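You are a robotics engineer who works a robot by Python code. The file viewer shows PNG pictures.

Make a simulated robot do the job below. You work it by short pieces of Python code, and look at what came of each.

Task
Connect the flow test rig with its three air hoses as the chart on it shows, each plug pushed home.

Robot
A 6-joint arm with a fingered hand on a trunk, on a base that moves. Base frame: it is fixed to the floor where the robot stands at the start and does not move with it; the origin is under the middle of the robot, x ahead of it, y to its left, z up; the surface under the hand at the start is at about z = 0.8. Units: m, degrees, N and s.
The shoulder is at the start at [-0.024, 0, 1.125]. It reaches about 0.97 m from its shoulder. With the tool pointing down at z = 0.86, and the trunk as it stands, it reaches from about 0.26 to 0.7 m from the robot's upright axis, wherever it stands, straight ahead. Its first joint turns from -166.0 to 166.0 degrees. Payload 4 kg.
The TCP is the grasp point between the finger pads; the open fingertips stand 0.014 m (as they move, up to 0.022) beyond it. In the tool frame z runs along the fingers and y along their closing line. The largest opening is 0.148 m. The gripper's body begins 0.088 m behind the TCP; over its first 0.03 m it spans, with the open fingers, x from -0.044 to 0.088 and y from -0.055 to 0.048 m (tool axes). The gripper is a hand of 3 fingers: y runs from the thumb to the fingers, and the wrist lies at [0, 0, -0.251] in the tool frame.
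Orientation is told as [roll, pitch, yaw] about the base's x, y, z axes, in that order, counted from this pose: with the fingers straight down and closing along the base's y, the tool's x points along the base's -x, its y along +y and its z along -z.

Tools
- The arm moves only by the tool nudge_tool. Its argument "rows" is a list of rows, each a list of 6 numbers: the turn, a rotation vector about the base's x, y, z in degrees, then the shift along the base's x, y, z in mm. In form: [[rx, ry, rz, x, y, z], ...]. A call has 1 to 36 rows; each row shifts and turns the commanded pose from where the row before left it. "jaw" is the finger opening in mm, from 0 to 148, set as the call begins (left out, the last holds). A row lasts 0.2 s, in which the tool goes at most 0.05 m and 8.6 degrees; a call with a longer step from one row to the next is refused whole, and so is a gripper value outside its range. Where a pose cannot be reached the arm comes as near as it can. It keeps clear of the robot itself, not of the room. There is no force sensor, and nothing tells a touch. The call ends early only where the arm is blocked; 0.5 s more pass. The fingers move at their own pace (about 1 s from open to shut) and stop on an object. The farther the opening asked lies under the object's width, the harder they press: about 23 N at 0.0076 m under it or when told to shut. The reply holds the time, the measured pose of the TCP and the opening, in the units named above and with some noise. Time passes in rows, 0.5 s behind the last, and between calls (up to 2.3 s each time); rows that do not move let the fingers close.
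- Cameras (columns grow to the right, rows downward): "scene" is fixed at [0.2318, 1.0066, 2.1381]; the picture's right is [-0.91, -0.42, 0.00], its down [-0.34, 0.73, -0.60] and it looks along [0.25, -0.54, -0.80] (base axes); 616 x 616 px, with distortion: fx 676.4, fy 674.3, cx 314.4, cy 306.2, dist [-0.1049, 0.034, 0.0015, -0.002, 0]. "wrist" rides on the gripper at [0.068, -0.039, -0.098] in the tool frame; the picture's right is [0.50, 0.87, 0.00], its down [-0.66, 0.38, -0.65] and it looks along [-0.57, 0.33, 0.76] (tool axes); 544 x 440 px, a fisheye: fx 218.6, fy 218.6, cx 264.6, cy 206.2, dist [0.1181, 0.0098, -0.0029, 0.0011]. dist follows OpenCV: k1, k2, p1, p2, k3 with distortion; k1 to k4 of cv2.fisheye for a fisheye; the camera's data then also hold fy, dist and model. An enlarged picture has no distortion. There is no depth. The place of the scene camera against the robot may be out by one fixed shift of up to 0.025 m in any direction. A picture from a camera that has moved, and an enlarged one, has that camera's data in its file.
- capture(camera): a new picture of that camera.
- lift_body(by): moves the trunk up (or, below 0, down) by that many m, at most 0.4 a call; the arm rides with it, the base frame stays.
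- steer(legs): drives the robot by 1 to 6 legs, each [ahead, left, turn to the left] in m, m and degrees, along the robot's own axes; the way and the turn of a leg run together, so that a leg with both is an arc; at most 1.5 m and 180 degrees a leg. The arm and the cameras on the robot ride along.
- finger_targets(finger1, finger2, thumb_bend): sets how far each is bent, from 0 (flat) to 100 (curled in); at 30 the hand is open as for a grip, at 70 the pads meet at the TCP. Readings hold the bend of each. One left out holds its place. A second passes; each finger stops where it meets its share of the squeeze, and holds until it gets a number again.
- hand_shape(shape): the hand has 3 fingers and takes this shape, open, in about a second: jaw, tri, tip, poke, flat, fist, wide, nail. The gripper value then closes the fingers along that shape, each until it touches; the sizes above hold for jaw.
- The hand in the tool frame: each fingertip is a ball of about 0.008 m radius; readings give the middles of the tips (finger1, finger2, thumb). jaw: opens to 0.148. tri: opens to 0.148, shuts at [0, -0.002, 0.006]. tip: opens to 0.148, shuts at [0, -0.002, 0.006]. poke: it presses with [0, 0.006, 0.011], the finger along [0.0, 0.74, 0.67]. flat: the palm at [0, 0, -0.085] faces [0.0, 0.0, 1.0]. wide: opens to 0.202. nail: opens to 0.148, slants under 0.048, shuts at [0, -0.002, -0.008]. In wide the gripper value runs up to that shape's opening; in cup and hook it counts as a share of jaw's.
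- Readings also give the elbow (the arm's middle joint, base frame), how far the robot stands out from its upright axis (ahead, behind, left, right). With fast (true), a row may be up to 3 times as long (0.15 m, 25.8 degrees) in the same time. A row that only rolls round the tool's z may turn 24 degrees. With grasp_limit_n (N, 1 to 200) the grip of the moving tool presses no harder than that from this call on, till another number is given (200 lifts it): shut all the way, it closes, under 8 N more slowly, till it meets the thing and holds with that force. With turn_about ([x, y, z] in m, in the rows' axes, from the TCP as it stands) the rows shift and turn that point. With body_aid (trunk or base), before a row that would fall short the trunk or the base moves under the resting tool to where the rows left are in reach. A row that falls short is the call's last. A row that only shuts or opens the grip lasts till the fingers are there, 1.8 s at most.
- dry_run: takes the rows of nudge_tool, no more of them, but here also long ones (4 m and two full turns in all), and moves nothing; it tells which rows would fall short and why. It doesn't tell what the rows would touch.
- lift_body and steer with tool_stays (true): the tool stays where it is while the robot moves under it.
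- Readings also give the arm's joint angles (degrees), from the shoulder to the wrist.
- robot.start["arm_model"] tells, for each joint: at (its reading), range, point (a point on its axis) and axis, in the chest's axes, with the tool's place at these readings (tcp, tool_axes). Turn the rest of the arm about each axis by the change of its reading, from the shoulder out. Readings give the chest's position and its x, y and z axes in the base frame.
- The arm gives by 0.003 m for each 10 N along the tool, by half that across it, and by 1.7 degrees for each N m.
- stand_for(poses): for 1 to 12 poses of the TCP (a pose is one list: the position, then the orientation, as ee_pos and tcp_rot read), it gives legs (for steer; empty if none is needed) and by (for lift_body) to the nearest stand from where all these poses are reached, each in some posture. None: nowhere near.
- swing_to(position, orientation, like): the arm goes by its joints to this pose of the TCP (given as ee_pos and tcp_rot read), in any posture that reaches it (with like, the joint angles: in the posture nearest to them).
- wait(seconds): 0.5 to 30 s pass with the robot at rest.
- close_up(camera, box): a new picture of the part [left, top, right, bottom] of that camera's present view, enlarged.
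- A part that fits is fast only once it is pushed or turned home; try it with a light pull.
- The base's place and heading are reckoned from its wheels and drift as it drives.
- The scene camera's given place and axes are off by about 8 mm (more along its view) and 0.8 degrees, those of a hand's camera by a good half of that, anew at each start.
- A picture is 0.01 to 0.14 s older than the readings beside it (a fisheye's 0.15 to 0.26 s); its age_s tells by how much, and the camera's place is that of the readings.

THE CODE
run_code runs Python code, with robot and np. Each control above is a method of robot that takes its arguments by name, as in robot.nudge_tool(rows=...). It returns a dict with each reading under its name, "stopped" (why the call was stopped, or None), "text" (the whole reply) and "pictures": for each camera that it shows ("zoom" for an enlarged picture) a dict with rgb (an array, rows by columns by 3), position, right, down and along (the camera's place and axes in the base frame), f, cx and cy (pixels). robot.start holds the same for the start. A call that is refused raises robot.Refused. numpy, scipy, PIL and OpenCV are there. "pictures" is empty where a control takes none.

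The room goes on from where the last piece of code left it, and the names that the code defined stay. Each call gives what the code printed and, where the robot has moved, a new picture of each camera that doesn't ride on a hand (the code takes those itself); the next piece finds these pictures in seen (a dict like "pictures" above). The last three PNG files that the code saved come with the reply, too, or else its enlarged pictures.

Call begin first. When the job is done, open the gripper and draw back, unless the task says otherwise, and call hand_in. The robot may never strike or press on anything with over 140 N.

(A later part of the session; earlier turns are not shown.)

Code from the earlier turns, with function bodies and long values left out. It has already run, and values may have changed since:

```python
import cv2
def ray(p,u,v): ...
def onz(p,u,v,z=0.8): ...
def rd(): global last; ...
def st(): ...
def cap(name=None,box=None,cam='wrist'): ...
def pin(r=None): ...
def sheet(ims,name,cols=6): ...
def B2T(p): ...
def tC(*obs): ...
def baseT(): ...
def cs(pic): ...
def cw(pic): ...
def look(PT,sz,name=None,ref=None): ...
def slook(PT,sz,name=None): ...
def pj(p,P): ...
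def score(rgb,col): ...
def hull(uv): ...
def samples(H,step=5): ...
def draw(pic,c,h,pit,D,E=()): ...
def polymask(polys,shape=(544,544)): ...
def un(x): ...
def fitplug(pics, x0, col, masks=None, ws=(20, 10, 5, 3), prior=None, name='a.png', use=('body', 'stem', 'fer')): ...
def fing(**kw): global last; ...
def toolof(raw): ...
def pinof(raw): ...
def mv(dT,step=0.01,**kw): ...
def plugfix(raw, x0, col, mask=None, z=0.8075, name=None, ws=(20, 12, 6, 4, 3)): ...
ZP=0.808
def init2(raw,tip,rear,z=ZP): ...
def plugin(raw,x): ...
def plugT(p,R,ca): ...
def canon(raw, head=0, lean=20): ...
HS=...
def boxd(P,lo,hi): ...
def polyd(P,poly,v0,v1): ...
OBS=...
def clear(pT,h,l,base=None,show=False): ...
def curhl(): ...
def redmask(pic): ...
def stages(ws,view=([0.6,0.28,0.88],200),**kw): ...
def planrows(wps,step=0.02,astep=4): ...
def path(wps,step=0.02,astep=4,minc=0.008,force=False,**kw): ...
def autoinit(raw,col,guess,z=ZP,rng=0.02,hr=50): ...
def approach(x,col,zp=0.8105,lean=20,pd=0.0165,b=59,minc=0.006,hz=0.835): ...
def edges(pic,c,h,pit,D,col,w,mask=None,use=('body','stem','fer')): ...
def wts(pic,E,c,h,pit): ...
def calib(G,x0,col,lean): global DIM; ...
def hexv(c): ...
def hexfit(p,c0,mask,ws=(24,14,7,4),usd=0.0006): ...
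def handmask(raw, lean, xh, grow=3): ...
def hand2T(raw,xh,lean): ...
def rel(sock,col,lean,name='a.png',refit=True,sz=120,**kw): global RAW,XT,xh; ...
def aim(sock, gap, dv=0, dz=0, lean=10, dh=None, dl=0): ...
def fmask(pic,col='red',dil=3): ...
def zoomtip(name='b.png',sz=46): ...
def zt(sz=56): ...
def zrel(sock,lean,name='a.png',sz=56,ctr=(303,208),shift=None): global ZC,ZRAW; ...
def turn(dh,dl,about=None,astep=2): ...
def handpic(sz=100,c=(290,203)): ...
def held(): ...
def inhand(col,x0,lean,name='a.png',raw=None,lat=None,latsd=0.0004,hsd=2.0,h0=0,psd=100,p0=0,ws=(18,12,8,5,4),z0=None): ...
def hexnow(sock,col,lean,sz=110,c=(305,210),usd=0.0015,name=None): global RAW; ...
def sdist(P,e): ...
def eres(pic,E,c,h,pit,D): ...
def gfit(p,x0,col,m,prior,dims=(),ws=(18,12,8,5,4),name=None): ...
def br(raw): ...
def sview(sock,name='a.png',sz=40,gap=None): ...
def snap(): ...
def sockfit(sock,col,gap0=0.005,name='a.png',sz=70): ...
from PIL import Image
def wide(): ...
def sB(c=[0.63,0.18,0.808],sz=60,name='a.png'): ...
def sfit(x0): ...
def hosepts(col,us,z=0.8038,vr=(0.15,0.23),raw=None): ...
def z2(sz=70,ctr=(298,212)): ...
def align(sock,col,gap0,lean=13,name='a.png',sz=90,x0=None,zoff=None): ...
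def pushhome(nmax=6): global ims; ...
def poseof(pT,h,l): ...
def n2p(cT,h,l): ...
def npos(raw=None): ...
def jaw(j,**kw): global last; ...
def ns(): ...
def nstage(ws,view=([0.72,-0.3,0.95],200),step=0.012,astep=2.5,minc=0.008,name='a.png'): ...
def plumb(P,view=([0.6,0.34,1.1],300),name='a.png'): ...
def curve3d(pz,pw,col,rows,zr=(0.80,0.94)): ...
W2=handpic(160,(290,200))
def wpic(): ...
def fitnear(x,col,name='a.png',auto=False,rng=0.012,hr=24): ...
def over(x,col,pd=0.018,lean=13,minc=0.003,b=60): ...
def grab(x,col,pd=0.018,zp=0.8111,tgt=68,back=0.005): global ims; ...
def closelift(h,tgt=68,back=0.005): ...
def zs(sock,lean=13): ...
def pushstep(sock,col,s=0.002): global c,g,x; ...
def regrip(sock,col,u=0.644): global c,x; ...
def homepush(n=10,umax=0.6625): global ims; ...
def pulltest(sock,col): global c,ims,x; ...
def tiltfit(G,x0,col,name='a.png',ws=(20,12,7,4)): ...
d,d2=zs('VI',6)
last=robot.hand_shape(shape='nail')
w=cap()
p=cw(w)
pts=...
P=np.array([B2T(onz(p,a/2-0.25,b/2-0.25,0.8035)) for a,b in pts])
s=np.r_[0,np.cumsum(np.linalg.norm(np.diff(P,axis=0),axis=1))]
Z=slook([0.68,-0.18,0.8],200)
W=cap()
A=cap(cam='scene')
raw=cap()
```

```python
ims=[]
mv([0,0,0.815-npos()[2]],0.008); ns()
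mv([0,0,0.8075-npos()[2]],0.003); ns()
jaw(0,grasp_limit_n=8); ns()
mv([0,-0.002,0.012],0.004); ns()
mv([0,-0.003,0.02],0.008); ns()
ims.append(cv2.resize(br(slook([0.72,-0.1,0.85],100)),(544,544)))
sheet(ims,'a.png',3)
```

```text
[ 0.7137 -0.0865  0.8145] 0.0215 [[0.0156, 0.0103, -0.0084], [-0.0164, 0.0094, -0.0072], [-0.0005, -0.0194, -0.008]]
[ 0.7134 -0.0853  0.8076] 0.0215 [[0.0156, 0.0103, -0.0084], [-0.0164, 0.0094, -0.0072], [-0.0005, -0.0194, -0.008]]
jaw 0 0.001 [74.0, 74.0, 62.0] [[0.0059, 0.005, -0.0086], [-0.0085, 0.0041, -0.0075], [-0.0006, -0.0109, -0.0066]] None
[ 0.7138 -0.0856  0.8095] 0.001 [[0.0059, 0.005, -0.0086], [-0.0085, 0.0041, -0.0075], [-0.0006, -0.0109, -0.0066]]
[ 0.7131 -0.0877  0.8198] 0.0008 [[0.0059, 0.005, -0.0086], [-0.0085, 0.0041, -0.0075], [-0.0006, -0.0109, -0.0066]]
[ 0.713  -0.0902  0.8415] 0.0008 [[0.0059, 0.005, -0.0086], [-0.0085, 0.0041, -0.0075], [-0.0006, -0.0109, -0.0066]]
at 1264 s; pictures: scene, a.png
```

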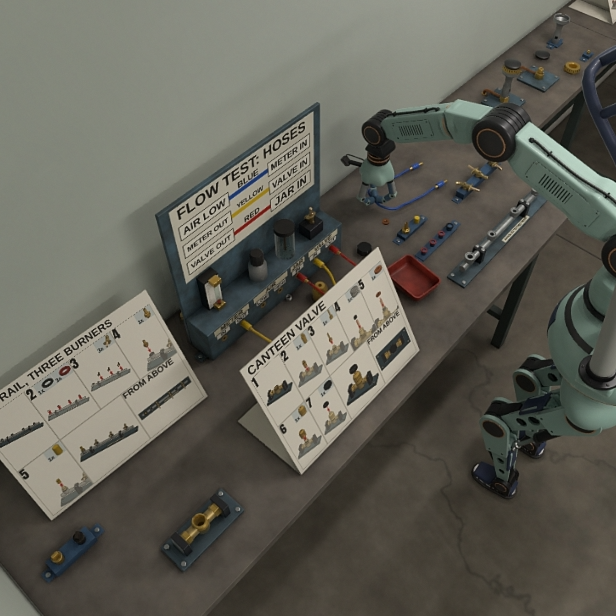

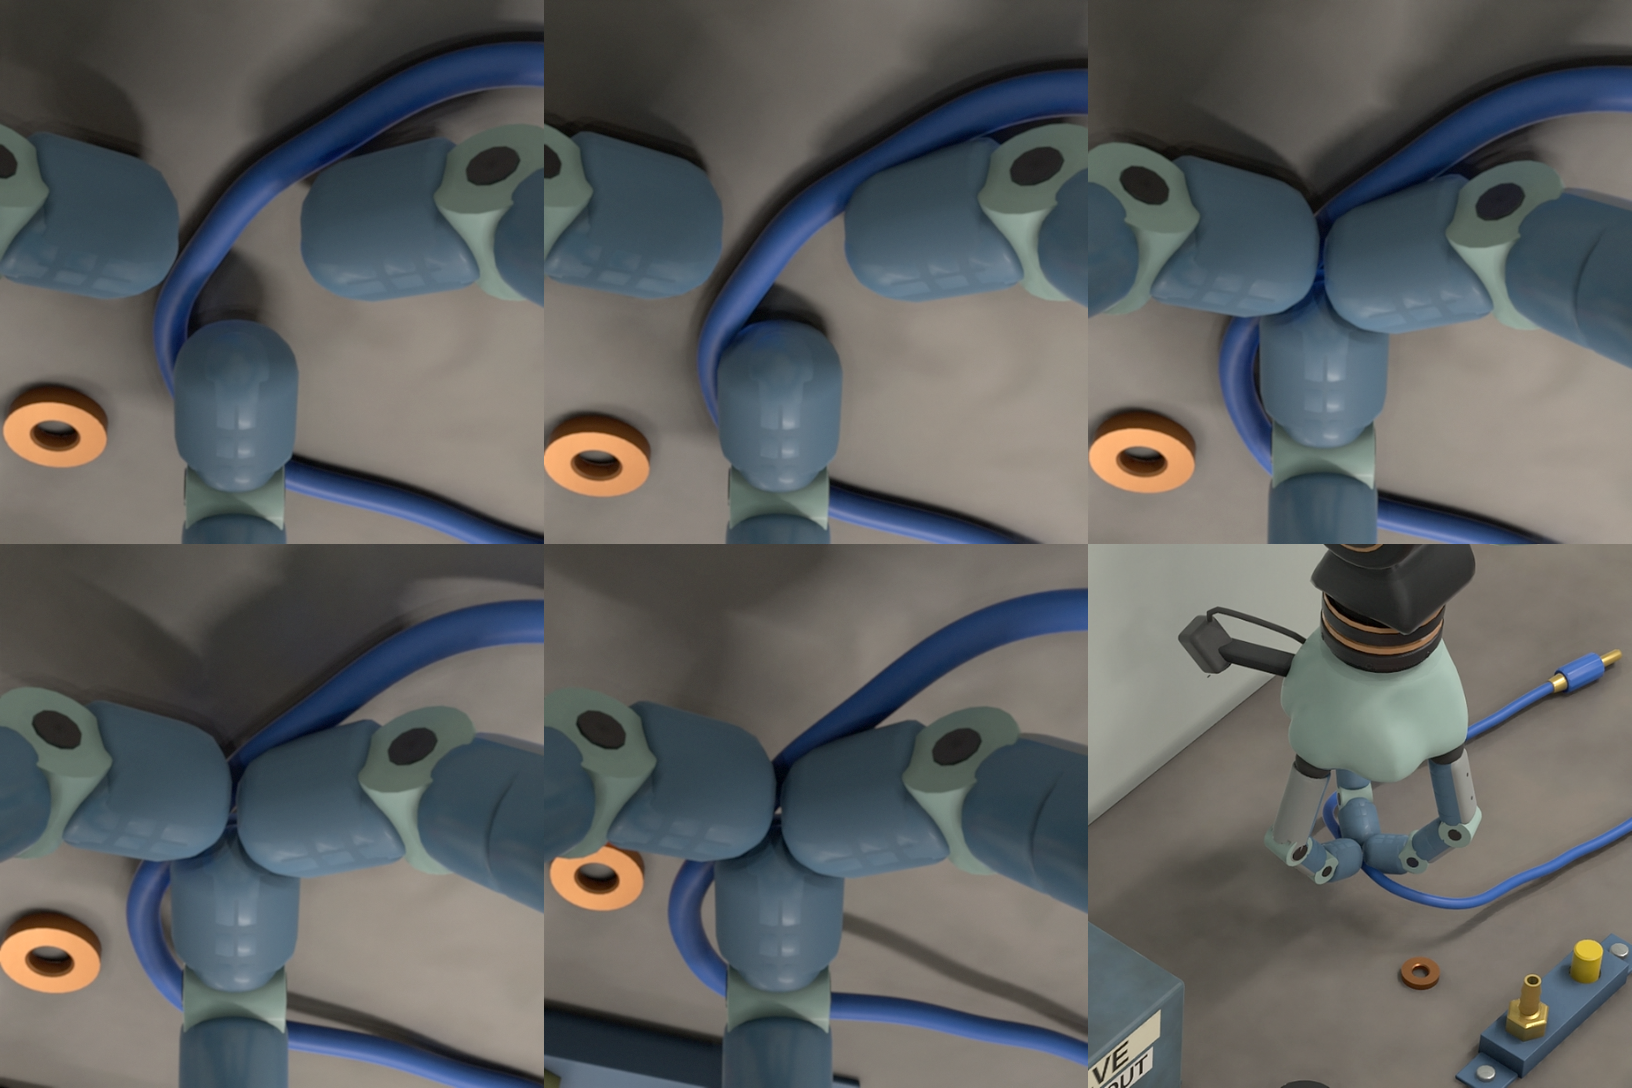

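```python
ims=[]; ns()
mv([0,-0.03,0.045],0.01); ns()
robot.wait(seconds=8); rd(); ns()
ims.append(cv2.resize(br(slook(npos(),60)),(544,544)))
ims.append(cv2.resize(br(slook([0.70,-0.2,0.85],160)),(544,544)))
ims.append(br(handpic(60,(270,205))))
sheet(ims,'a.png',3)
```

```text
[ 0.713  -0.0902  0.8415] 0.0008 [[0.0059, 0.005, -0.0086], [-0.0085, 0.0041, -0.0075], [-0.0006, -0.0109, -0.0066]]
[ 0.7132 -0.1216  0.8859] 0.0007 [[0.0059, 0.005, -0.0086], [-0.0085, 0.0041, -0.0075], [0.0007, -0.0102, -0.0071]]
[ 0.7132 -0.1216  0.8858] 0.0007 [[0.0066, 0.0059, -0.0083], [-0.0085, 0.0041, -0.0075], [0.0007, -0.0102, -0.0071]]
at 1274 s; pictures: scene, a.png
```

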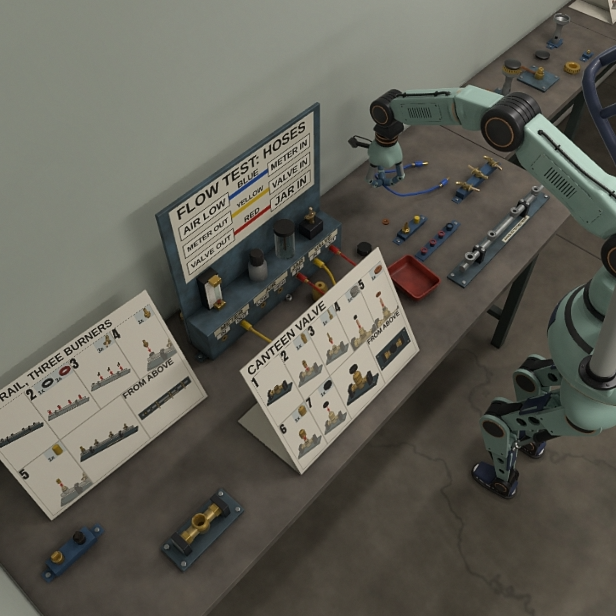

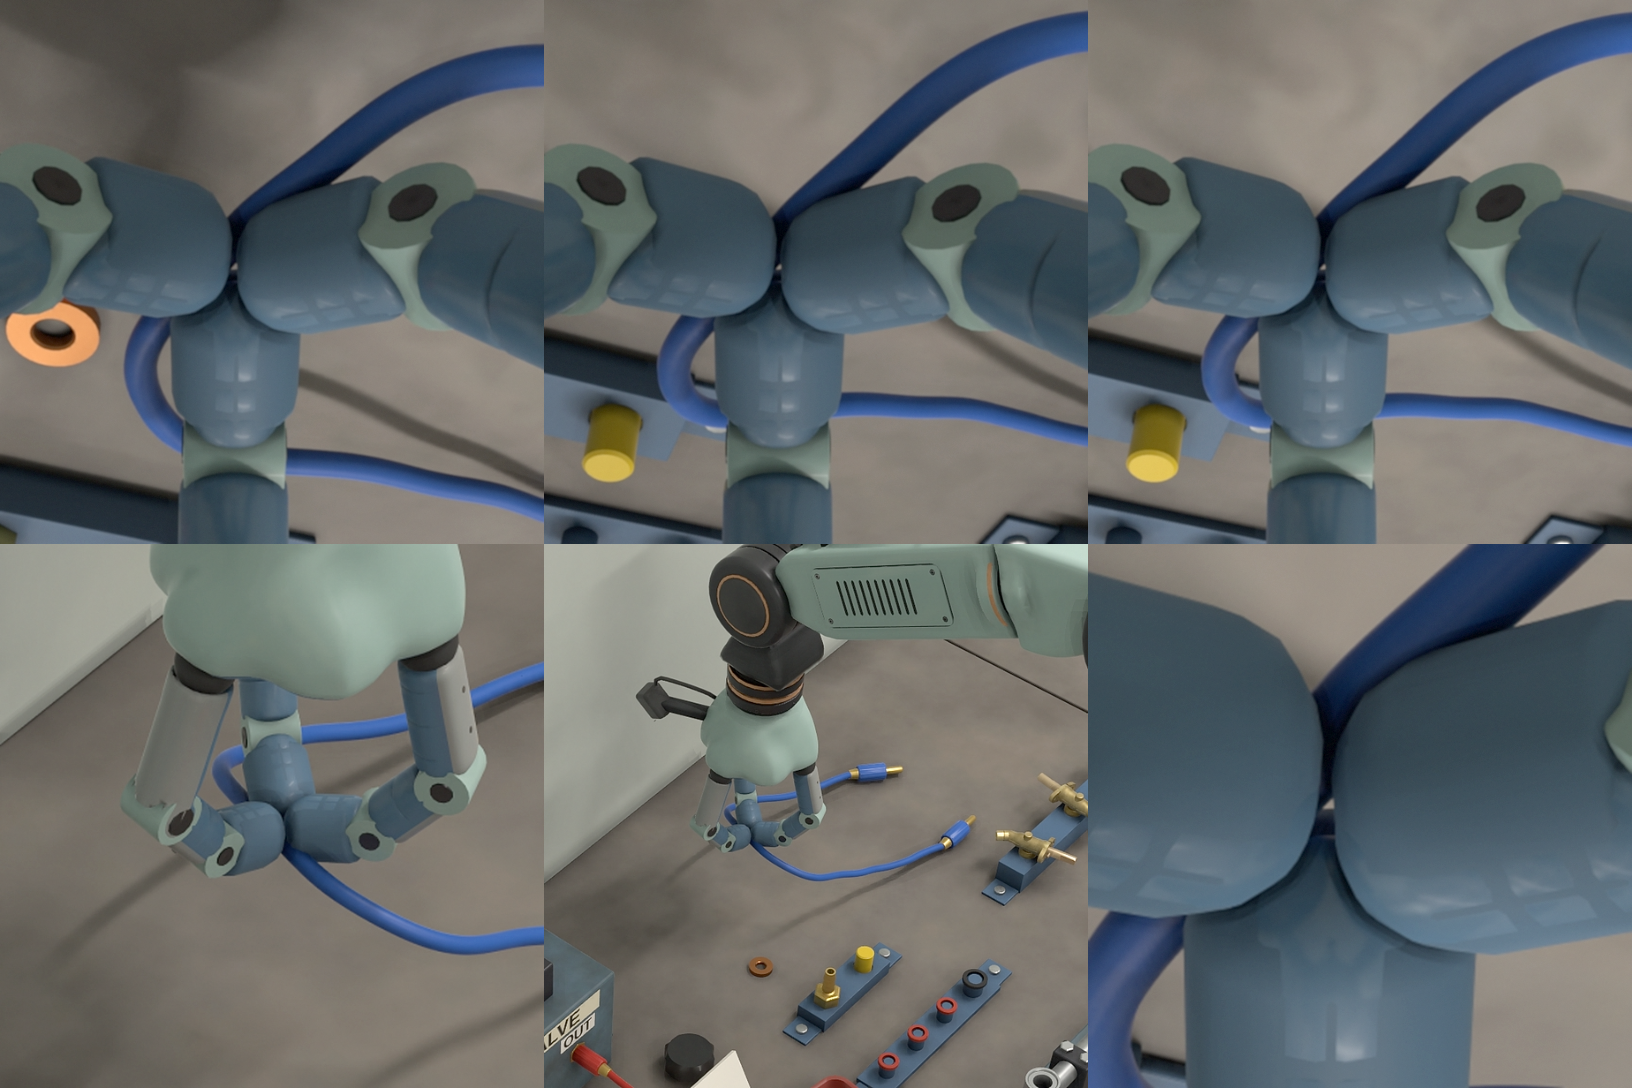

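```python
ims=[]; i2=[]
for q in ([0.70,-0.18,0.97],[0.69,-0.24,1.04],[0.68,-0.26,1.09]):
    ok=path([n2p(q,-100,0)],step=0.012)
    ims.append(br(handpic(130,(275,205)))); i2.append(cv2.resize(br(slook([0.68,-0.26,0.95],190)),(544,544))); print(last['gripper_width'],last['time'])
    if not ok: break
sheet(ims+i2,'a.png',3)
```

```text
path rows 9 min clear (np.float64(0.026), 'cam', 'wall') [   0.7095   -0.1404    0.8816 -100.2168    0.0889] max reach 0.671
at [ 0.6972 -0.1919  0.9565] [-99.7   0.1] [7.8, 47.7, 0.0, 56.7, 1.0, 68.1, 93.0] [[0.0066, 0.0059, -0.0083], [-0.0085, 0.0041, -0.0075]]
0.0007 1276.8
path rows 8 min clear (np.float64(0.039), 'cam', 'wall') [  0.696   -0.1995   0.9652 -99.7759   0.0875] max reach 0.681
at [ 0.6883 -0.253   1.0289] [-100.2   -0.1] [13.5, 44.9, 0.0, 50.6, 1.8, 77.2, 87.8] [[0.0059, 0.0049, -0.009], [-0.0085, 0.0041, -0.0075]]
0.0009 1279.4
path rows 5 min clear (np.float64(0.049), 'cam', 'wall') [   0.6862   -0.2569    1.0384 -100.1951   -0.08  ] max reach 0.689
at [ 0.6782 -0.2726  1.0756] [-99.8  -0.1] [15.5, 42.3, 0.0, 47.8, 2.0, 82.6, 85.4] [[0.0059, 0.0049, -0.009], [-0.0085, 0.0041, -0.0075]]
0.0008 1281.8
at 1282 s; pictures: scene, a.png
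```

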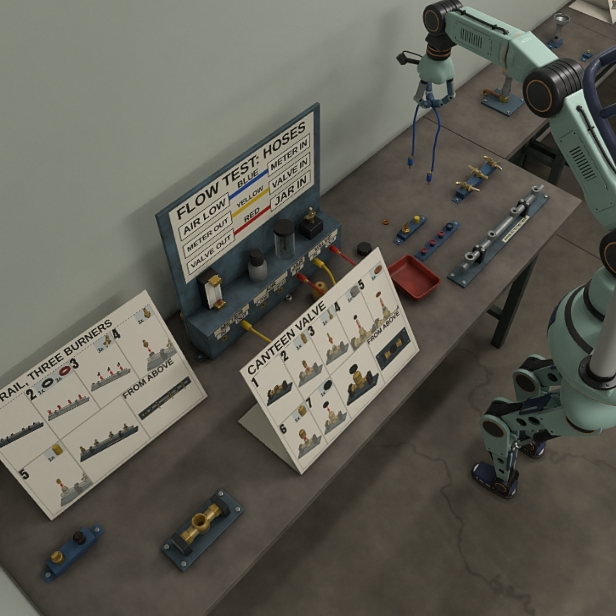

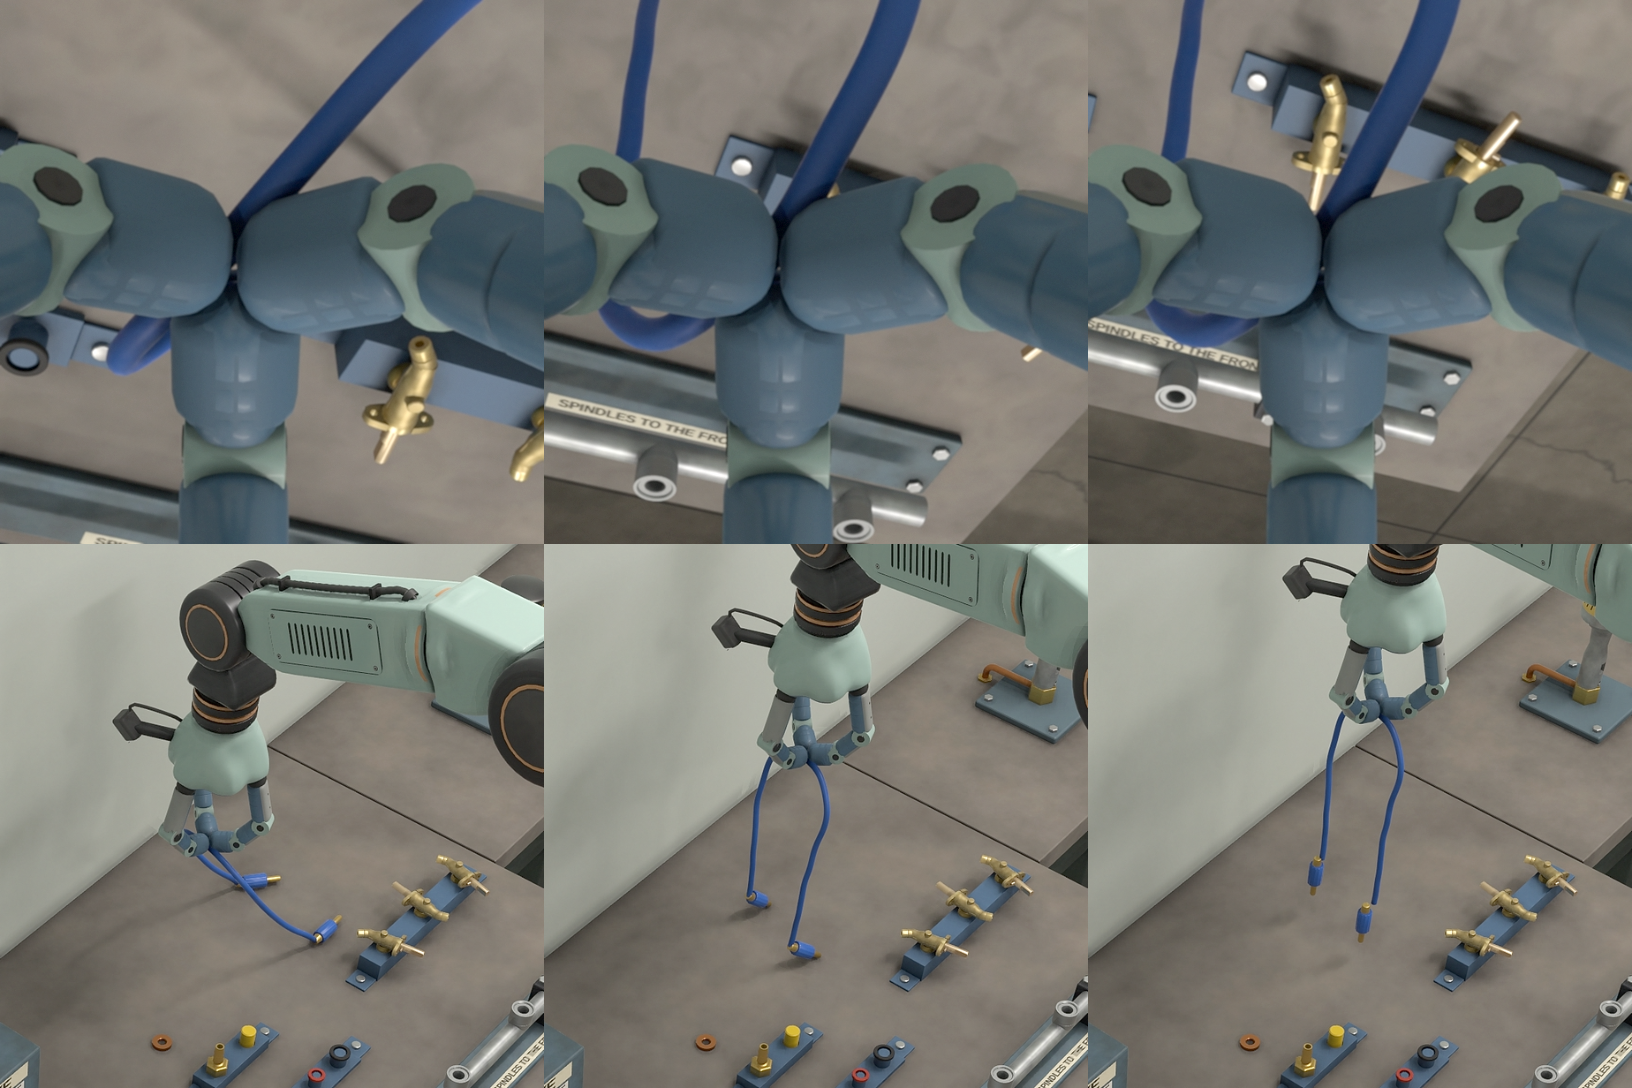

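```python
h1=handpic(70,(272,190)); t1=h1['read']['time']
robot.wait(seconds=3); rd()
h2=handpic(70,(272,190)); t2=h2['read']['time']; print(t1,t2,last['gripper_width'],last['fingertips'],npos())
Wr=cap(); Z=slook([0.68,-0.26,0.93],130); W2=look([0.68,-0.26,0.83],130)
d=np.clip(128+3*(h2['rgb'].astype(int)-h1['rgb'].astype(int)),0,255).astype(np.uint8)
sheet([br(h1),br(h2),d],'a.png',3); Image.fromarray(br(Z)).save('b.png'); Image.fromarray(br(W2)).save('c.png')
```

```text
Traceback (most recent call last):
  File "code216", line 1, in <module>
    h1=handpic(70,(272,190)); t1=h1['read']['time']
                                 ~~~~~~~~~~^^^^^^^^
KeyError: 'time'
at 1284 s; pictures: 2471_zoom.png
```

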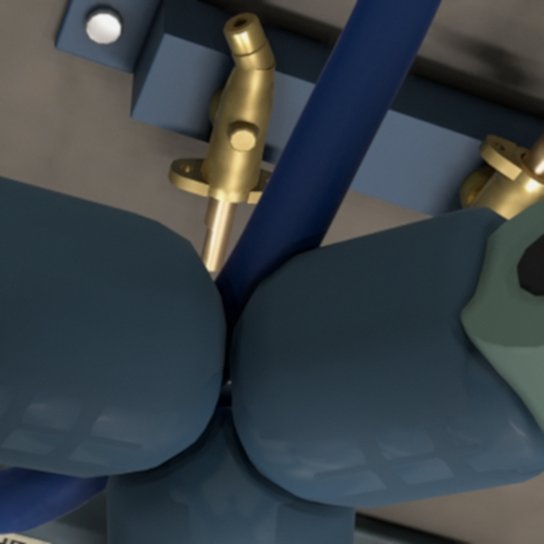

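```python
rd()
h2=handpic(70,(272,190)); print(last['time'],last['gripper_width'],last['fingertips'],npos())
Z=slook([0.68,-0.26,0.93],130); W2=look([0.68,-0.26,0.83],130)
d=np.clip(128+3*(h2['rgb'].astype(int)-h1['rgb'].astype(int)),0,255).astype(np.uint8)
sheet([br(h1),br(h2),d],'a.png',3); Image.fromarray(br(Z)).save('b.png'); Image.fromarray(br(W2)).save('c.png')
```

```text
1287.3 0.0008 [[0.0059, 0.0049, -0.009], [-0.0085, 0.0041, -0.0075], [0.0007, -0.0102, -0.0071]] [ 0.6802 -0.2603  1.0891]
at 1288 s; pictures: scene, a.png, b.png, c.png
```

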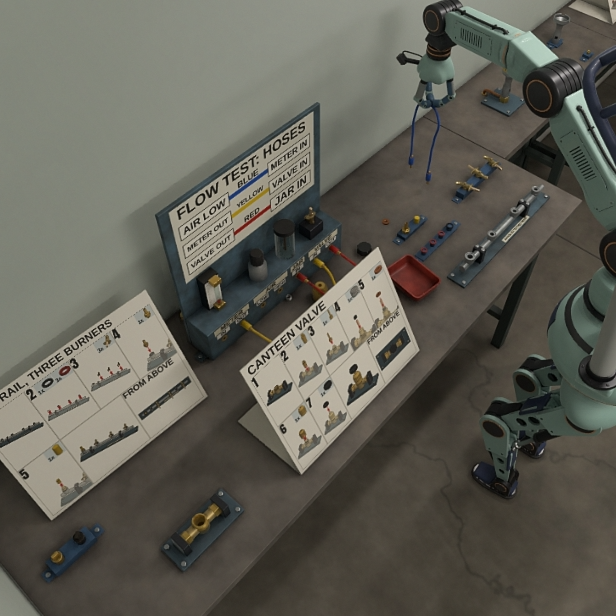

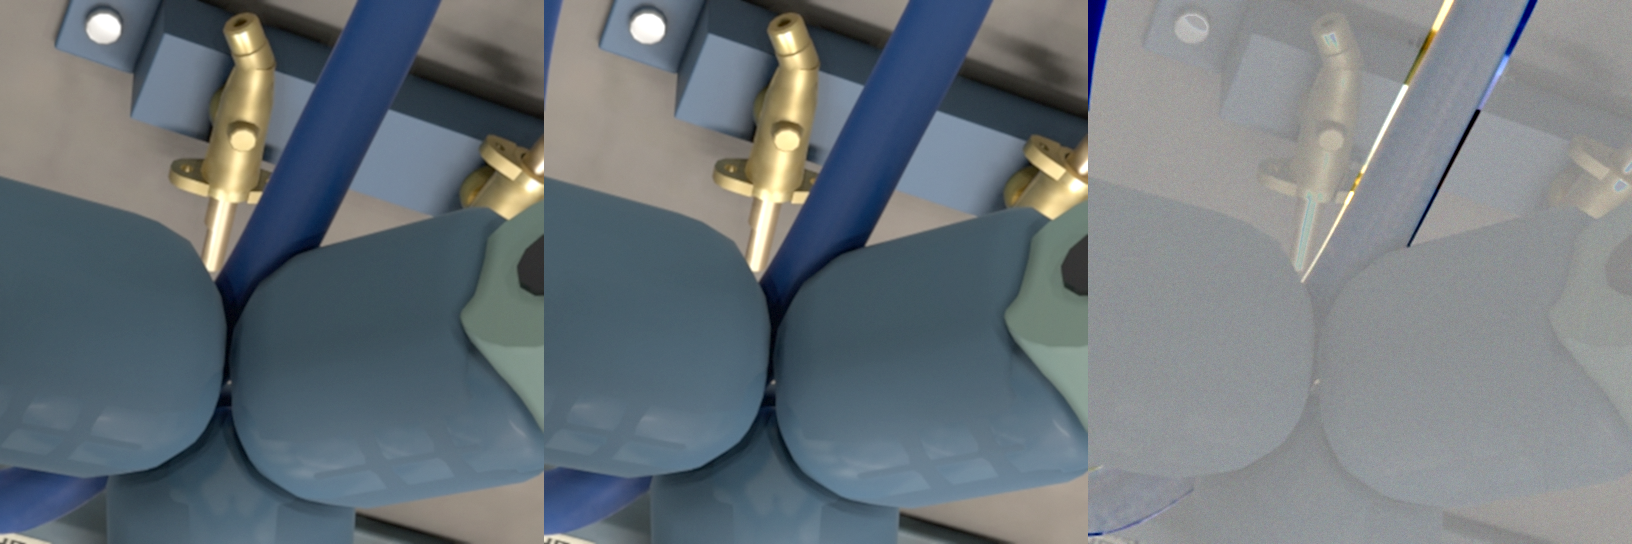

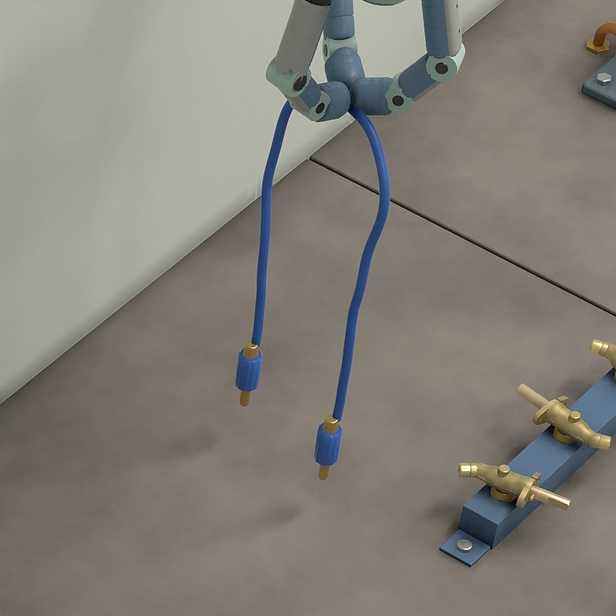

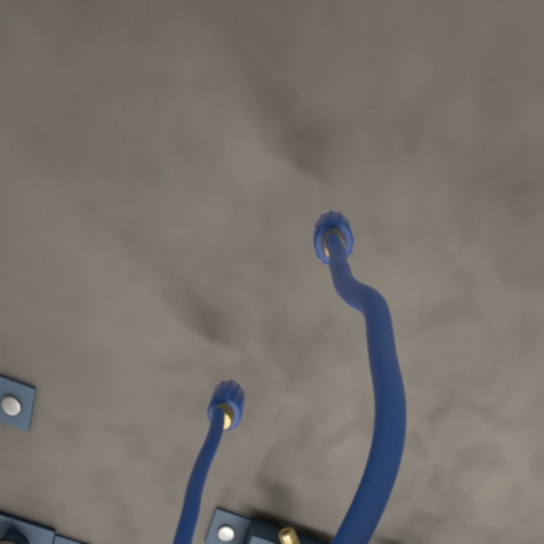

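```python
def tri2(pa,ua,pb,ub):
    A=np.zeros((3,3)); b=np.zeros(3); L=[ray(pa,*ua),ray(pb,*ub)]
    for o,d in L:
        d=d/np.linalg.norm(d); M=np.eye(3)-np.outer(d,d); A+=M; b+=M@o
    P=np.linalg.solve(A,b); e=[np.linalg.norm(np.cross(P-o,d/np.linalg.norm(d))) for o,d in L]
    return B2T(P),round(sum(e),4)
print(npos(),tri2(cs(Z),(248,370),cw(W2),(333,237)),tri2(cs(Z),(328,444),cw(W2),(227,403)))
ok=path([n2p([0.665,-0.25,1.14],-85,0),n2p([0.63,-0.19,1.18],-45,0),n2p([0.60,-0.09,1.18],0,0)],step=0.014,astep=4.5)
Z=slook([0.62,-0.1,1.0],190); print(last['gripper_width'])
sc_=score(handpic(130,(275,205))['rgb'],'blue'); print((sc_[:200]>0.15).sum())
if ok and (sc_[:200]>0.15).sum()>3000:
    last=robot.steer(legs=[[0.012,0.53,0]]); print(last['stopped']); rd(); print(baseT(),npos(),last['gripper_width'],last['time'])
Z2=slook([0.62,0.44,1.0],260); W2=look(npos()-[0,0,0.27],150)
Image.fromarray(br(Z)).save('a.png'); Image.fromarray(br(Z2)).save('b.png'); Image.fromarray(br(W2)).save('c.png')
```

```text
[ 0.6802 -0.2603  1.0891] (array([ 0.7186, -0.2699,  0.8567]), np.float64(0.0037)) (array([ 0.6432, -0.2516,  0.8531]), np.float64(0.004))
path rows 23 min clear (np.float64(0.063), 'cam', 'wall') [  0.6751  -0.2701   1.0883 -96.1329  -0.075 ] max reach 0.691
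at [ 0.6142 -0.0913  1.1667] [-0.1  0.1] [-0.6, 21.9, 0.0, 68.4, 0.0, 82.1, 2.1] [[0.0061, 0.0055, -0.0067], [-0.0085, 0.0041, -0.0075]]
0.0004
10963
None
(array([0.0644, 0.4017]), np.float64(1.9561425970101052)) [0.5992 0.4303 1.1794] 0.0004 1301.9
at 1302 s; pictures: scene, a.png, b.png, c.png
```

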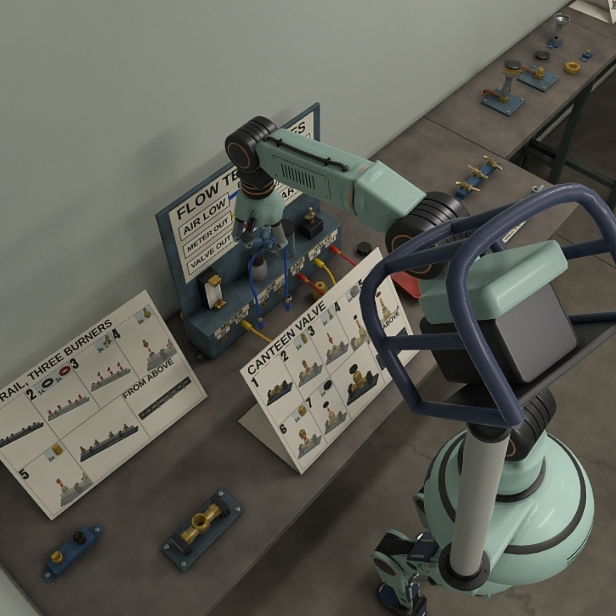

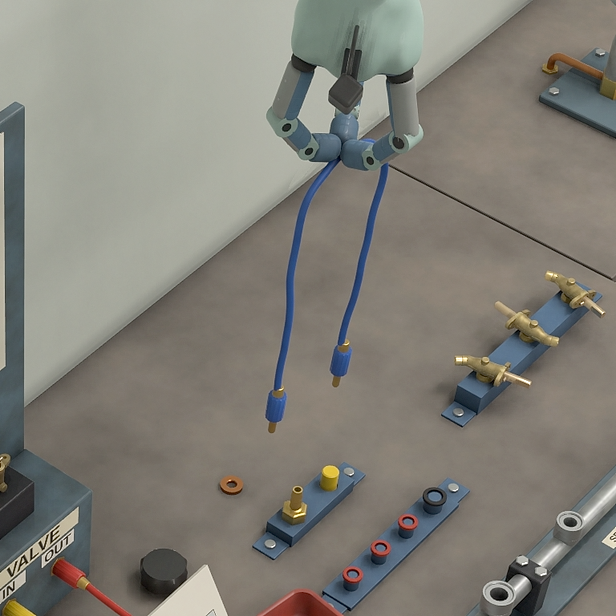

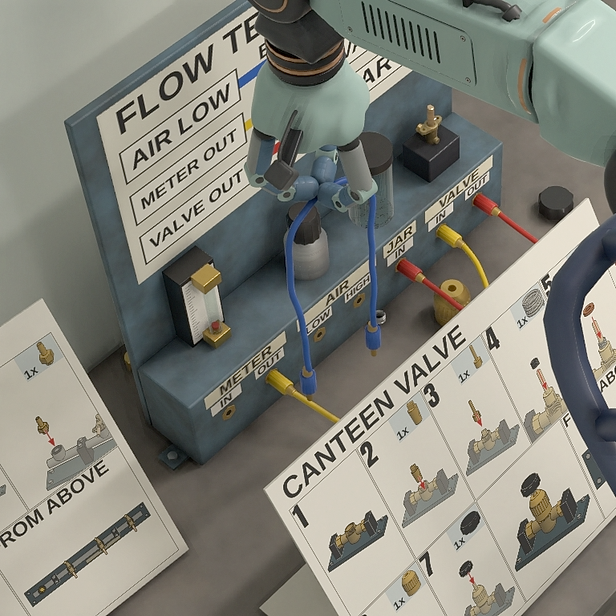

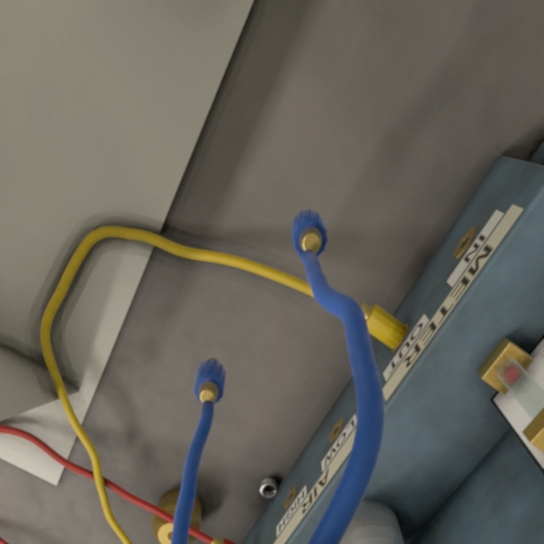

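```python
i1=[];i2=[]
def lk():
    i1.append(cv2.resize(br(slook([0.62,0.45,0.92],180)),(544,544))); i2.append(br(look([0.61,0.45,0.81],170))); print(npos(),last['gripper_width'])
ok=path([n2p([0.63,0.45,1.13],0,0),n2p([0.648,0.45,1.09],0,0)],step=0.008); lk()
ok=ok and path([n2p([0.652,0.45,1.061],0,0),n2p([0.62,0.45,1.054],0,0),n2p([0.59,0.45,1.04],0,-4),n2p([0.565,0.45,1.015],0,-10)],step=0.008); lk()
sheet(i1+i2,'a.png',2)
```

```text
path rows 14 min clear (np.float64(0.043), 'palm', 'board') [0.6605 0.45   1.0765 0.     0.    ] max reach 0.649
at [0.6618 0.4479 1.0767] [-0.  0.] [-2.3, 32.7, 0.0, 64.9, -0.2, 74.8, 4.2] [[0.0053, 0.0054, -0.0081], [-0.0085, 0.0041, -0.0075]]
[0.6493 0.4479 1.0902] 0.0004
path rows 19 min clear (np.float64(0.039), 'palm', 'board') [0.6645 0.45   1.0475 0.     0.    ] max reach 0.649
at [0.5738 0.4512 0.9995] [-0.  -9.9] [-2.7, 29.9, 0.0, 83.7, 0.8, 68.7, 4.3] [[0.0065, 0.0049, -0.0071], [-0.0085, 0.0041, -0.0075]]
[0.5638 0.4512 1.015 ] 0.0004
at 1314 s; pictures: scene, a.png
```

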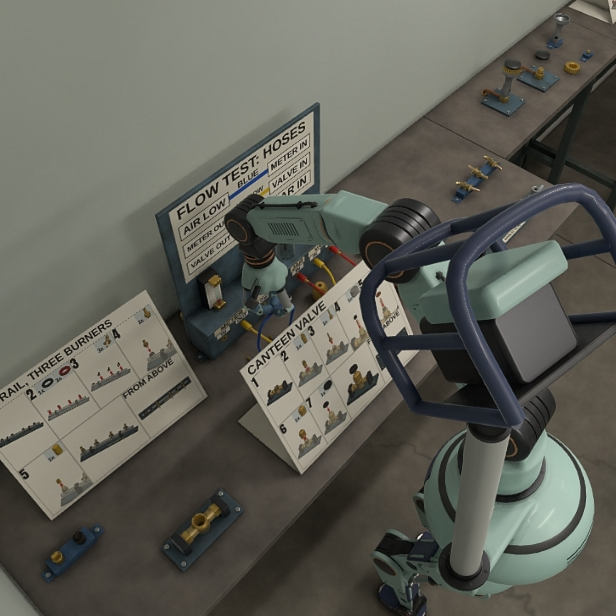

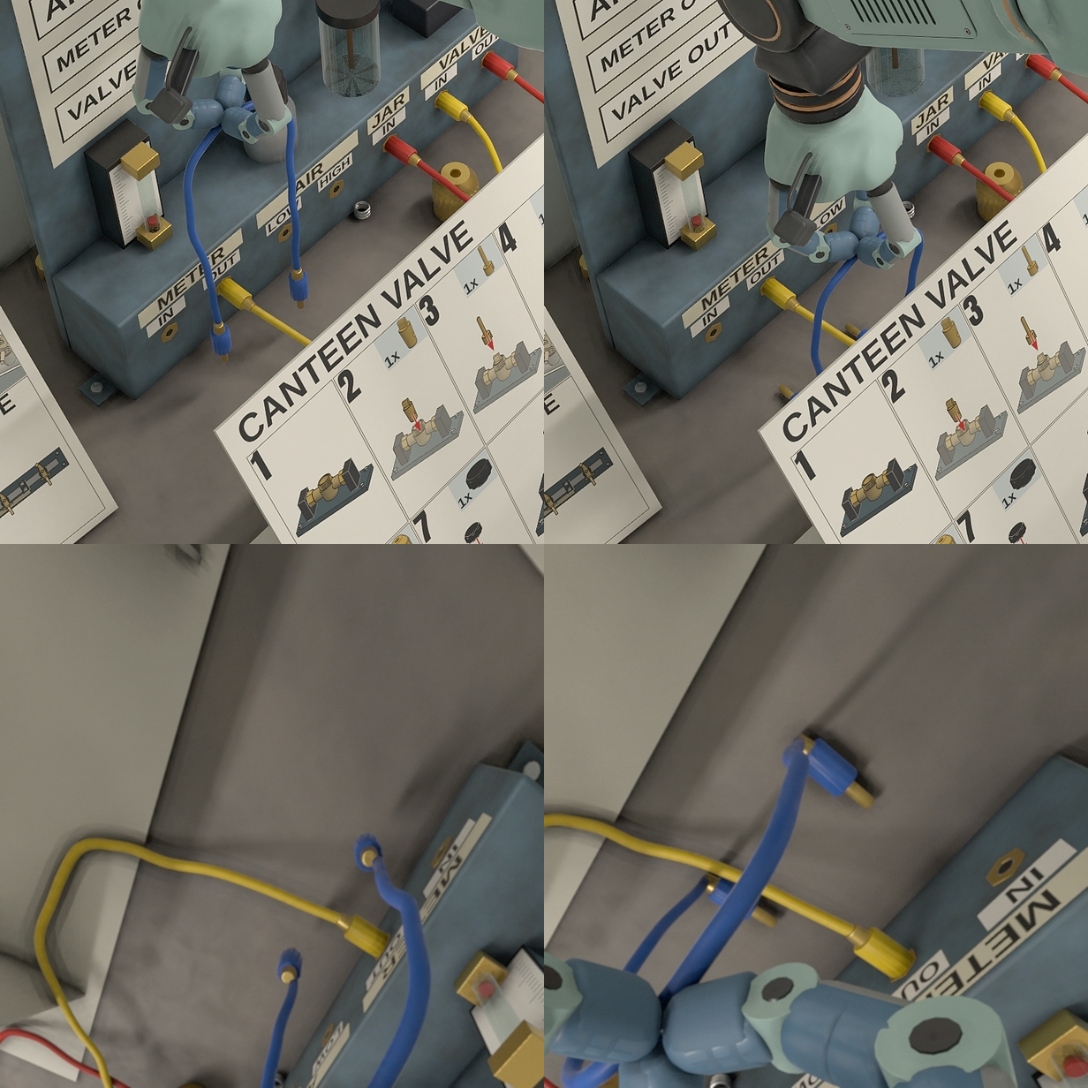

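```python
G0=look([0.61,0.45,0.81],170); p=cw(G0)
for n,uv in (('b1tip',(326,259)),('b1rear',(260,205)),('b2tip',(230,378)),('b2rear',(168,340))): print(n,B2T(onz(p,*uv,0.808)))
i1=[];i2=[]
ok=path([n2p([0.555,0.45,0.975],0,-16)],step=0.008); i1.append(wpic())
ok=ok and path([n2p([0.545,0.45,0.935],0,-20)],step=0.008); i1.append(wpic())
sheet(i1,'a.png',2); Image.fromarray(br(G0)).save('b.png'); print(last['gripper_width'])
```

```text
b1tip [0.629  0.4913 0.8079]
b1rear [0.5869 0.493  0.8079]
b2tip [0.6296 0.4147 0.8079]
b2rear [0.5881 0.4133 0.8079]
path rows 6 min clear (np.float64(0.045), 'cam', 'easel') [  0.5633   0.45     0.9586   0.     -16.    ] max reach 0.595
at [0.5645 0.4506 0.9572] [ -0.1 -15.7] [-2.7, 35.4, 0.0, 81.8, 0.8, 71.0, 4.3] [[0.0058, 0.005, -0.008], [-0.0085, 0.0041, -0.0075]]
path rows 6 min clear (np.float64(0.035), 'cam', 'easel') [  0.5542   0.4501   0.9246  -0.024  -19.2833] max reach 0.596
at [0.553  0.451  0.9196] [  0.5 -20.1] [-2.6, 39.9, 0.0, 81.4, 1.1, 71.2, 3.7] [[0.0058, 0.005, -0.008], [-0.0085, 0.0041, -0.0075]]
0.0003
at 1318 s; pictures: scene, a.png, b.png
```

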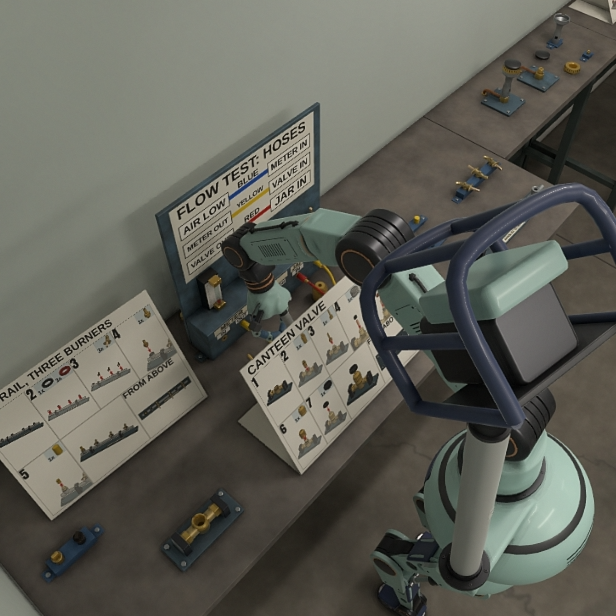

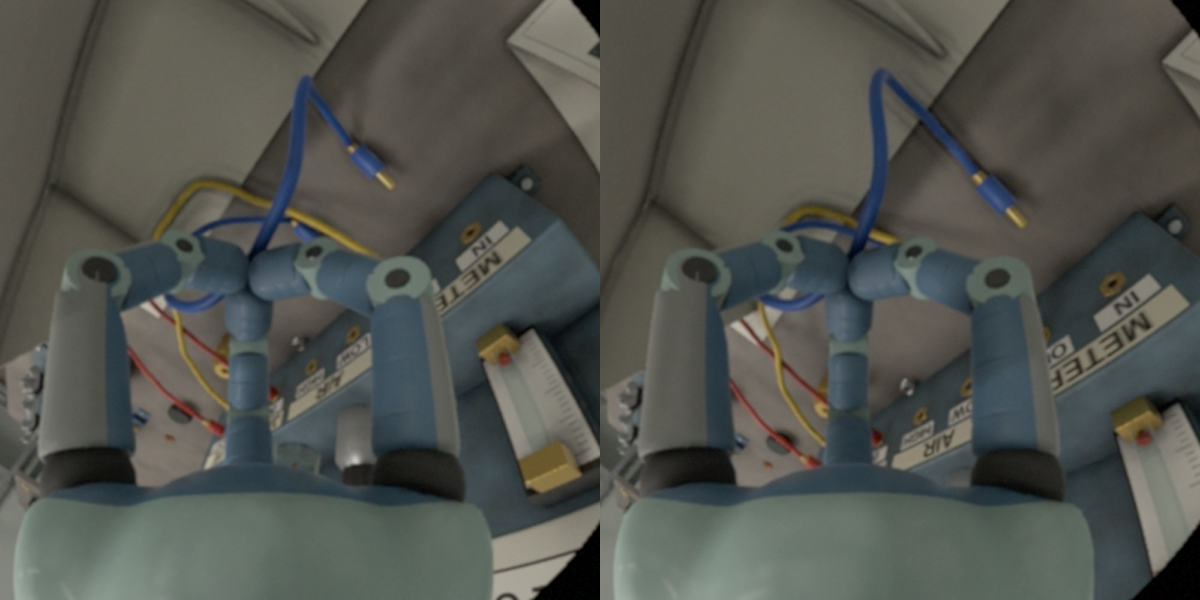

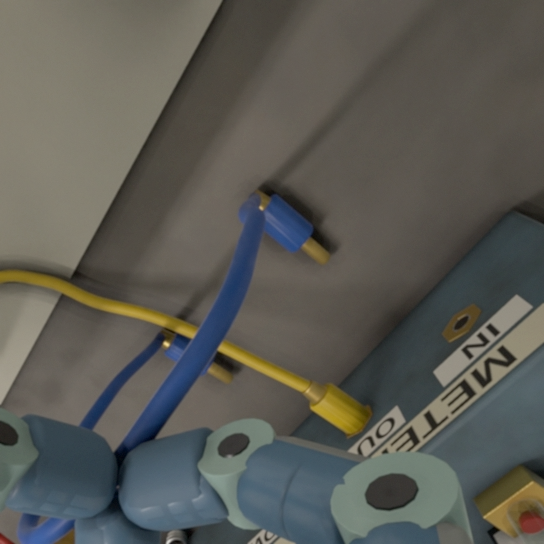

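```python
G0=look([0.60,0.49,0.81],110)
x0=autoinit(G0,'blue',[0.613,0.492,0.808,0,0],rng=0.03); xb1=plugfix(G0,x0,'blue',None,ZP,name='a.png')
for q,l in (([0.53,0.45,0.90],-28),([0.51,0.45,0.88],-32),([0.50,0.45,0.87],-35),([0.49,0.45,0.86],-38),([0.48,0.45,0.85],-42)):
    w=n2p(q,0,l); print(q,l,clear(w[:3],0,l,show=True))
```

```text
plug [0.612 0.491 0.808] -5.934130754804148 n 78 med 0.7066520364436495 mean 0.6597489929280704
reach 0.611 [(np.float64(0.036), 'flange', 'items'), (np.float64(0.041), 'kt', 'easel'), (np.float64(0.041), 'wrist', 'items')]
[0.53, 0.45, 0.9] -28 (np.float64(0.036), np.float64(0.6110289332424768), (np.float64(0.036), 'flange', 'items'))
reach 0.607 [(np.float64(0.018), 'kt', 'easel'), (np.float64(0.019), 'wrist', 'items'), (np.float64(0.037), 'flange', 'items')]
[0.51, 0.45, 0.88] -32 (np.float64(0.018), np.float64(0.606901723272138), (np.float64(0.018), 'kt', 'easel'))
reach 0.609 [(np.float64(0.006), 'wrist', 'items'), (np.float64(0.007), 'kt', 'easel'), (np.float64(0.037), 'k1', 'easel')]
[0.5, 0.45, 0.87] -35 (np.float64(0.006), np.float64(0.6088292269740012), (np.float64(0.006), 'wrist', 'items'))
reach 0.611 [(np.float64(-0.005), 'wrist', 'items'), (np.float64(-0.004), 'kt', 'easel'), (np.float64(0.024), 'k1', 'easel')]
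[0.49, 0.45, 0.86] -38 (np.float64(-0.005), np.float64(0.6109150466008445), (np.float64(-0.005), 'wrist', 'items'))
reach 0.617 [(np.float64(-0.014), 'wrist', 'items'), (np.float64(-0.011), 'kt', 'easel'), (np.float64(0.01), 'k1', 'easel')]
[0.48, 0.45, 0.85] -42 (np.float64(-0.014), np.float64(0.6167140949276332), (np.float64(-0.014), 'wrist', 'items'))
at 1318 s; pictures: a.png
```

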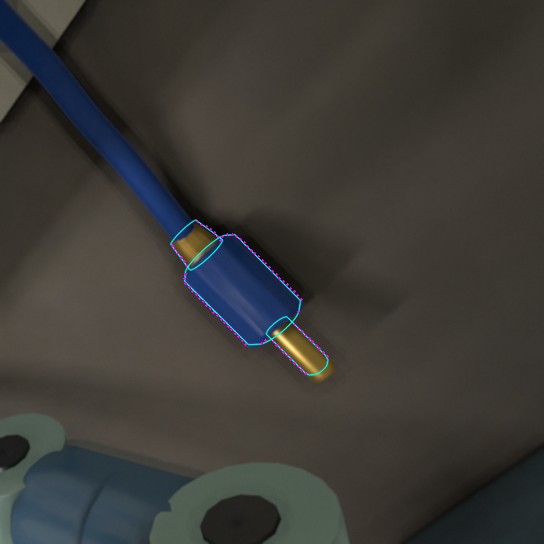

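```python
i1=[]
ok=path([n2p([0.53,0.45,0.90],0,-28),n2p([0.513,0.45,0.872],0,-31)],step=0.008); i1.append(wpic())
if ok:
    jaw(20,grasp_limit_n=200); rd(); i1.append(wpic())
    ok=path([n2p([0.55,0.45,0.91],0,-22),n2p([0.59,0.42,0.95],0,-5)],step=0.012); i1.append(wpic())
sheet(i1,'a.png',3)
```

```text
path rows 11 min clear (np.float64(0.015), 'wrist', 'items') [  0.5168   0.45     0.854    0.     -31.    ] max reach 0.611
at [0.5158 0.4475 0.8536] [  0.1 -31. ] [-2.2, 49.4, 0.0, 78.6, 1.8, 75.5, 3.2] [[0.0058, 0.005, -0.008], [-0.0085, 0.0041, -0.0075]]
jaw 20 0.02 [70.0, 70.0, 58.0] [[0.0155, 0.0089, -0.0088], [-0.0154, 0.0089, -0.0084], [-0.0001, -0.0179, -0.0074]] None
path rows 11 min clear (np.float64(0.024), 'wrist', 'items') [  0.5239   0.448    0.8614   0.0449 -29.2   ] max reach 0.608
at [0.6019 0.4192 0.9356] [-0.1 -5.3] [0.5, 35.0, 0.0, 85.3, 0.3, 57.4, 1.4] [[0.0155, 0.0089, -0.0088], [-0.0154, 0.0089, -0.0084]]
at 1326 s; pictures: scene, a.png
```

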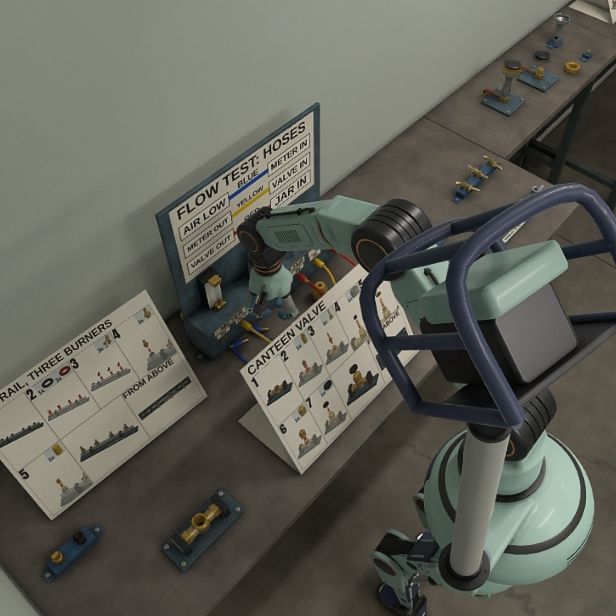

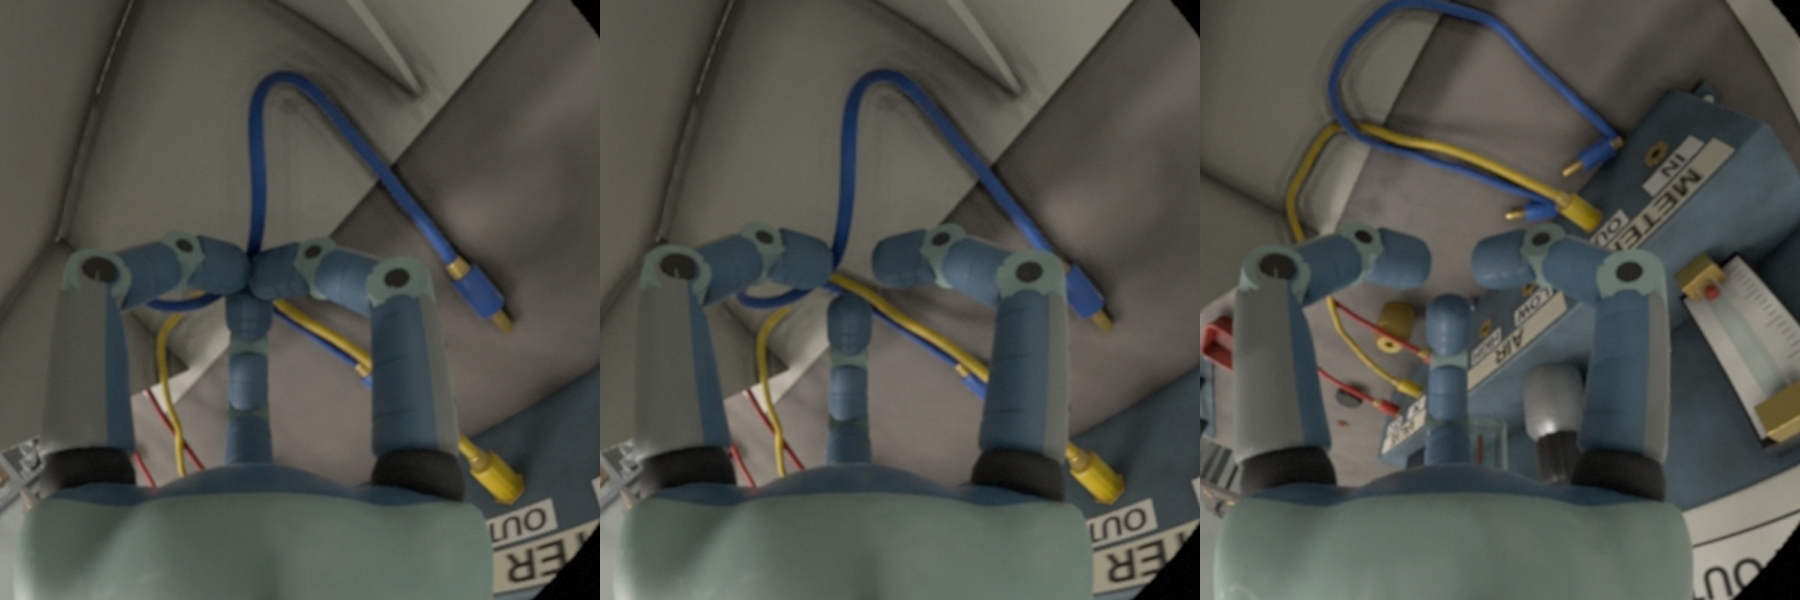

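```python
W=cap(); G0=look([0.66,0.46,0.81],130); Z=slook([0.65,0.45,0.83],110)
Image.fromarray(cv2.resize(br(W),(1088,880),interpolation=cv2.INTER_CUBIC)).save('a.png'); Image.fromarray(br(G0)).save('b.png'); Image.fromarray(br(Z)).save('c.png')
```

```text
at 1326 s; pictures: a.png, b.png, c.png
```

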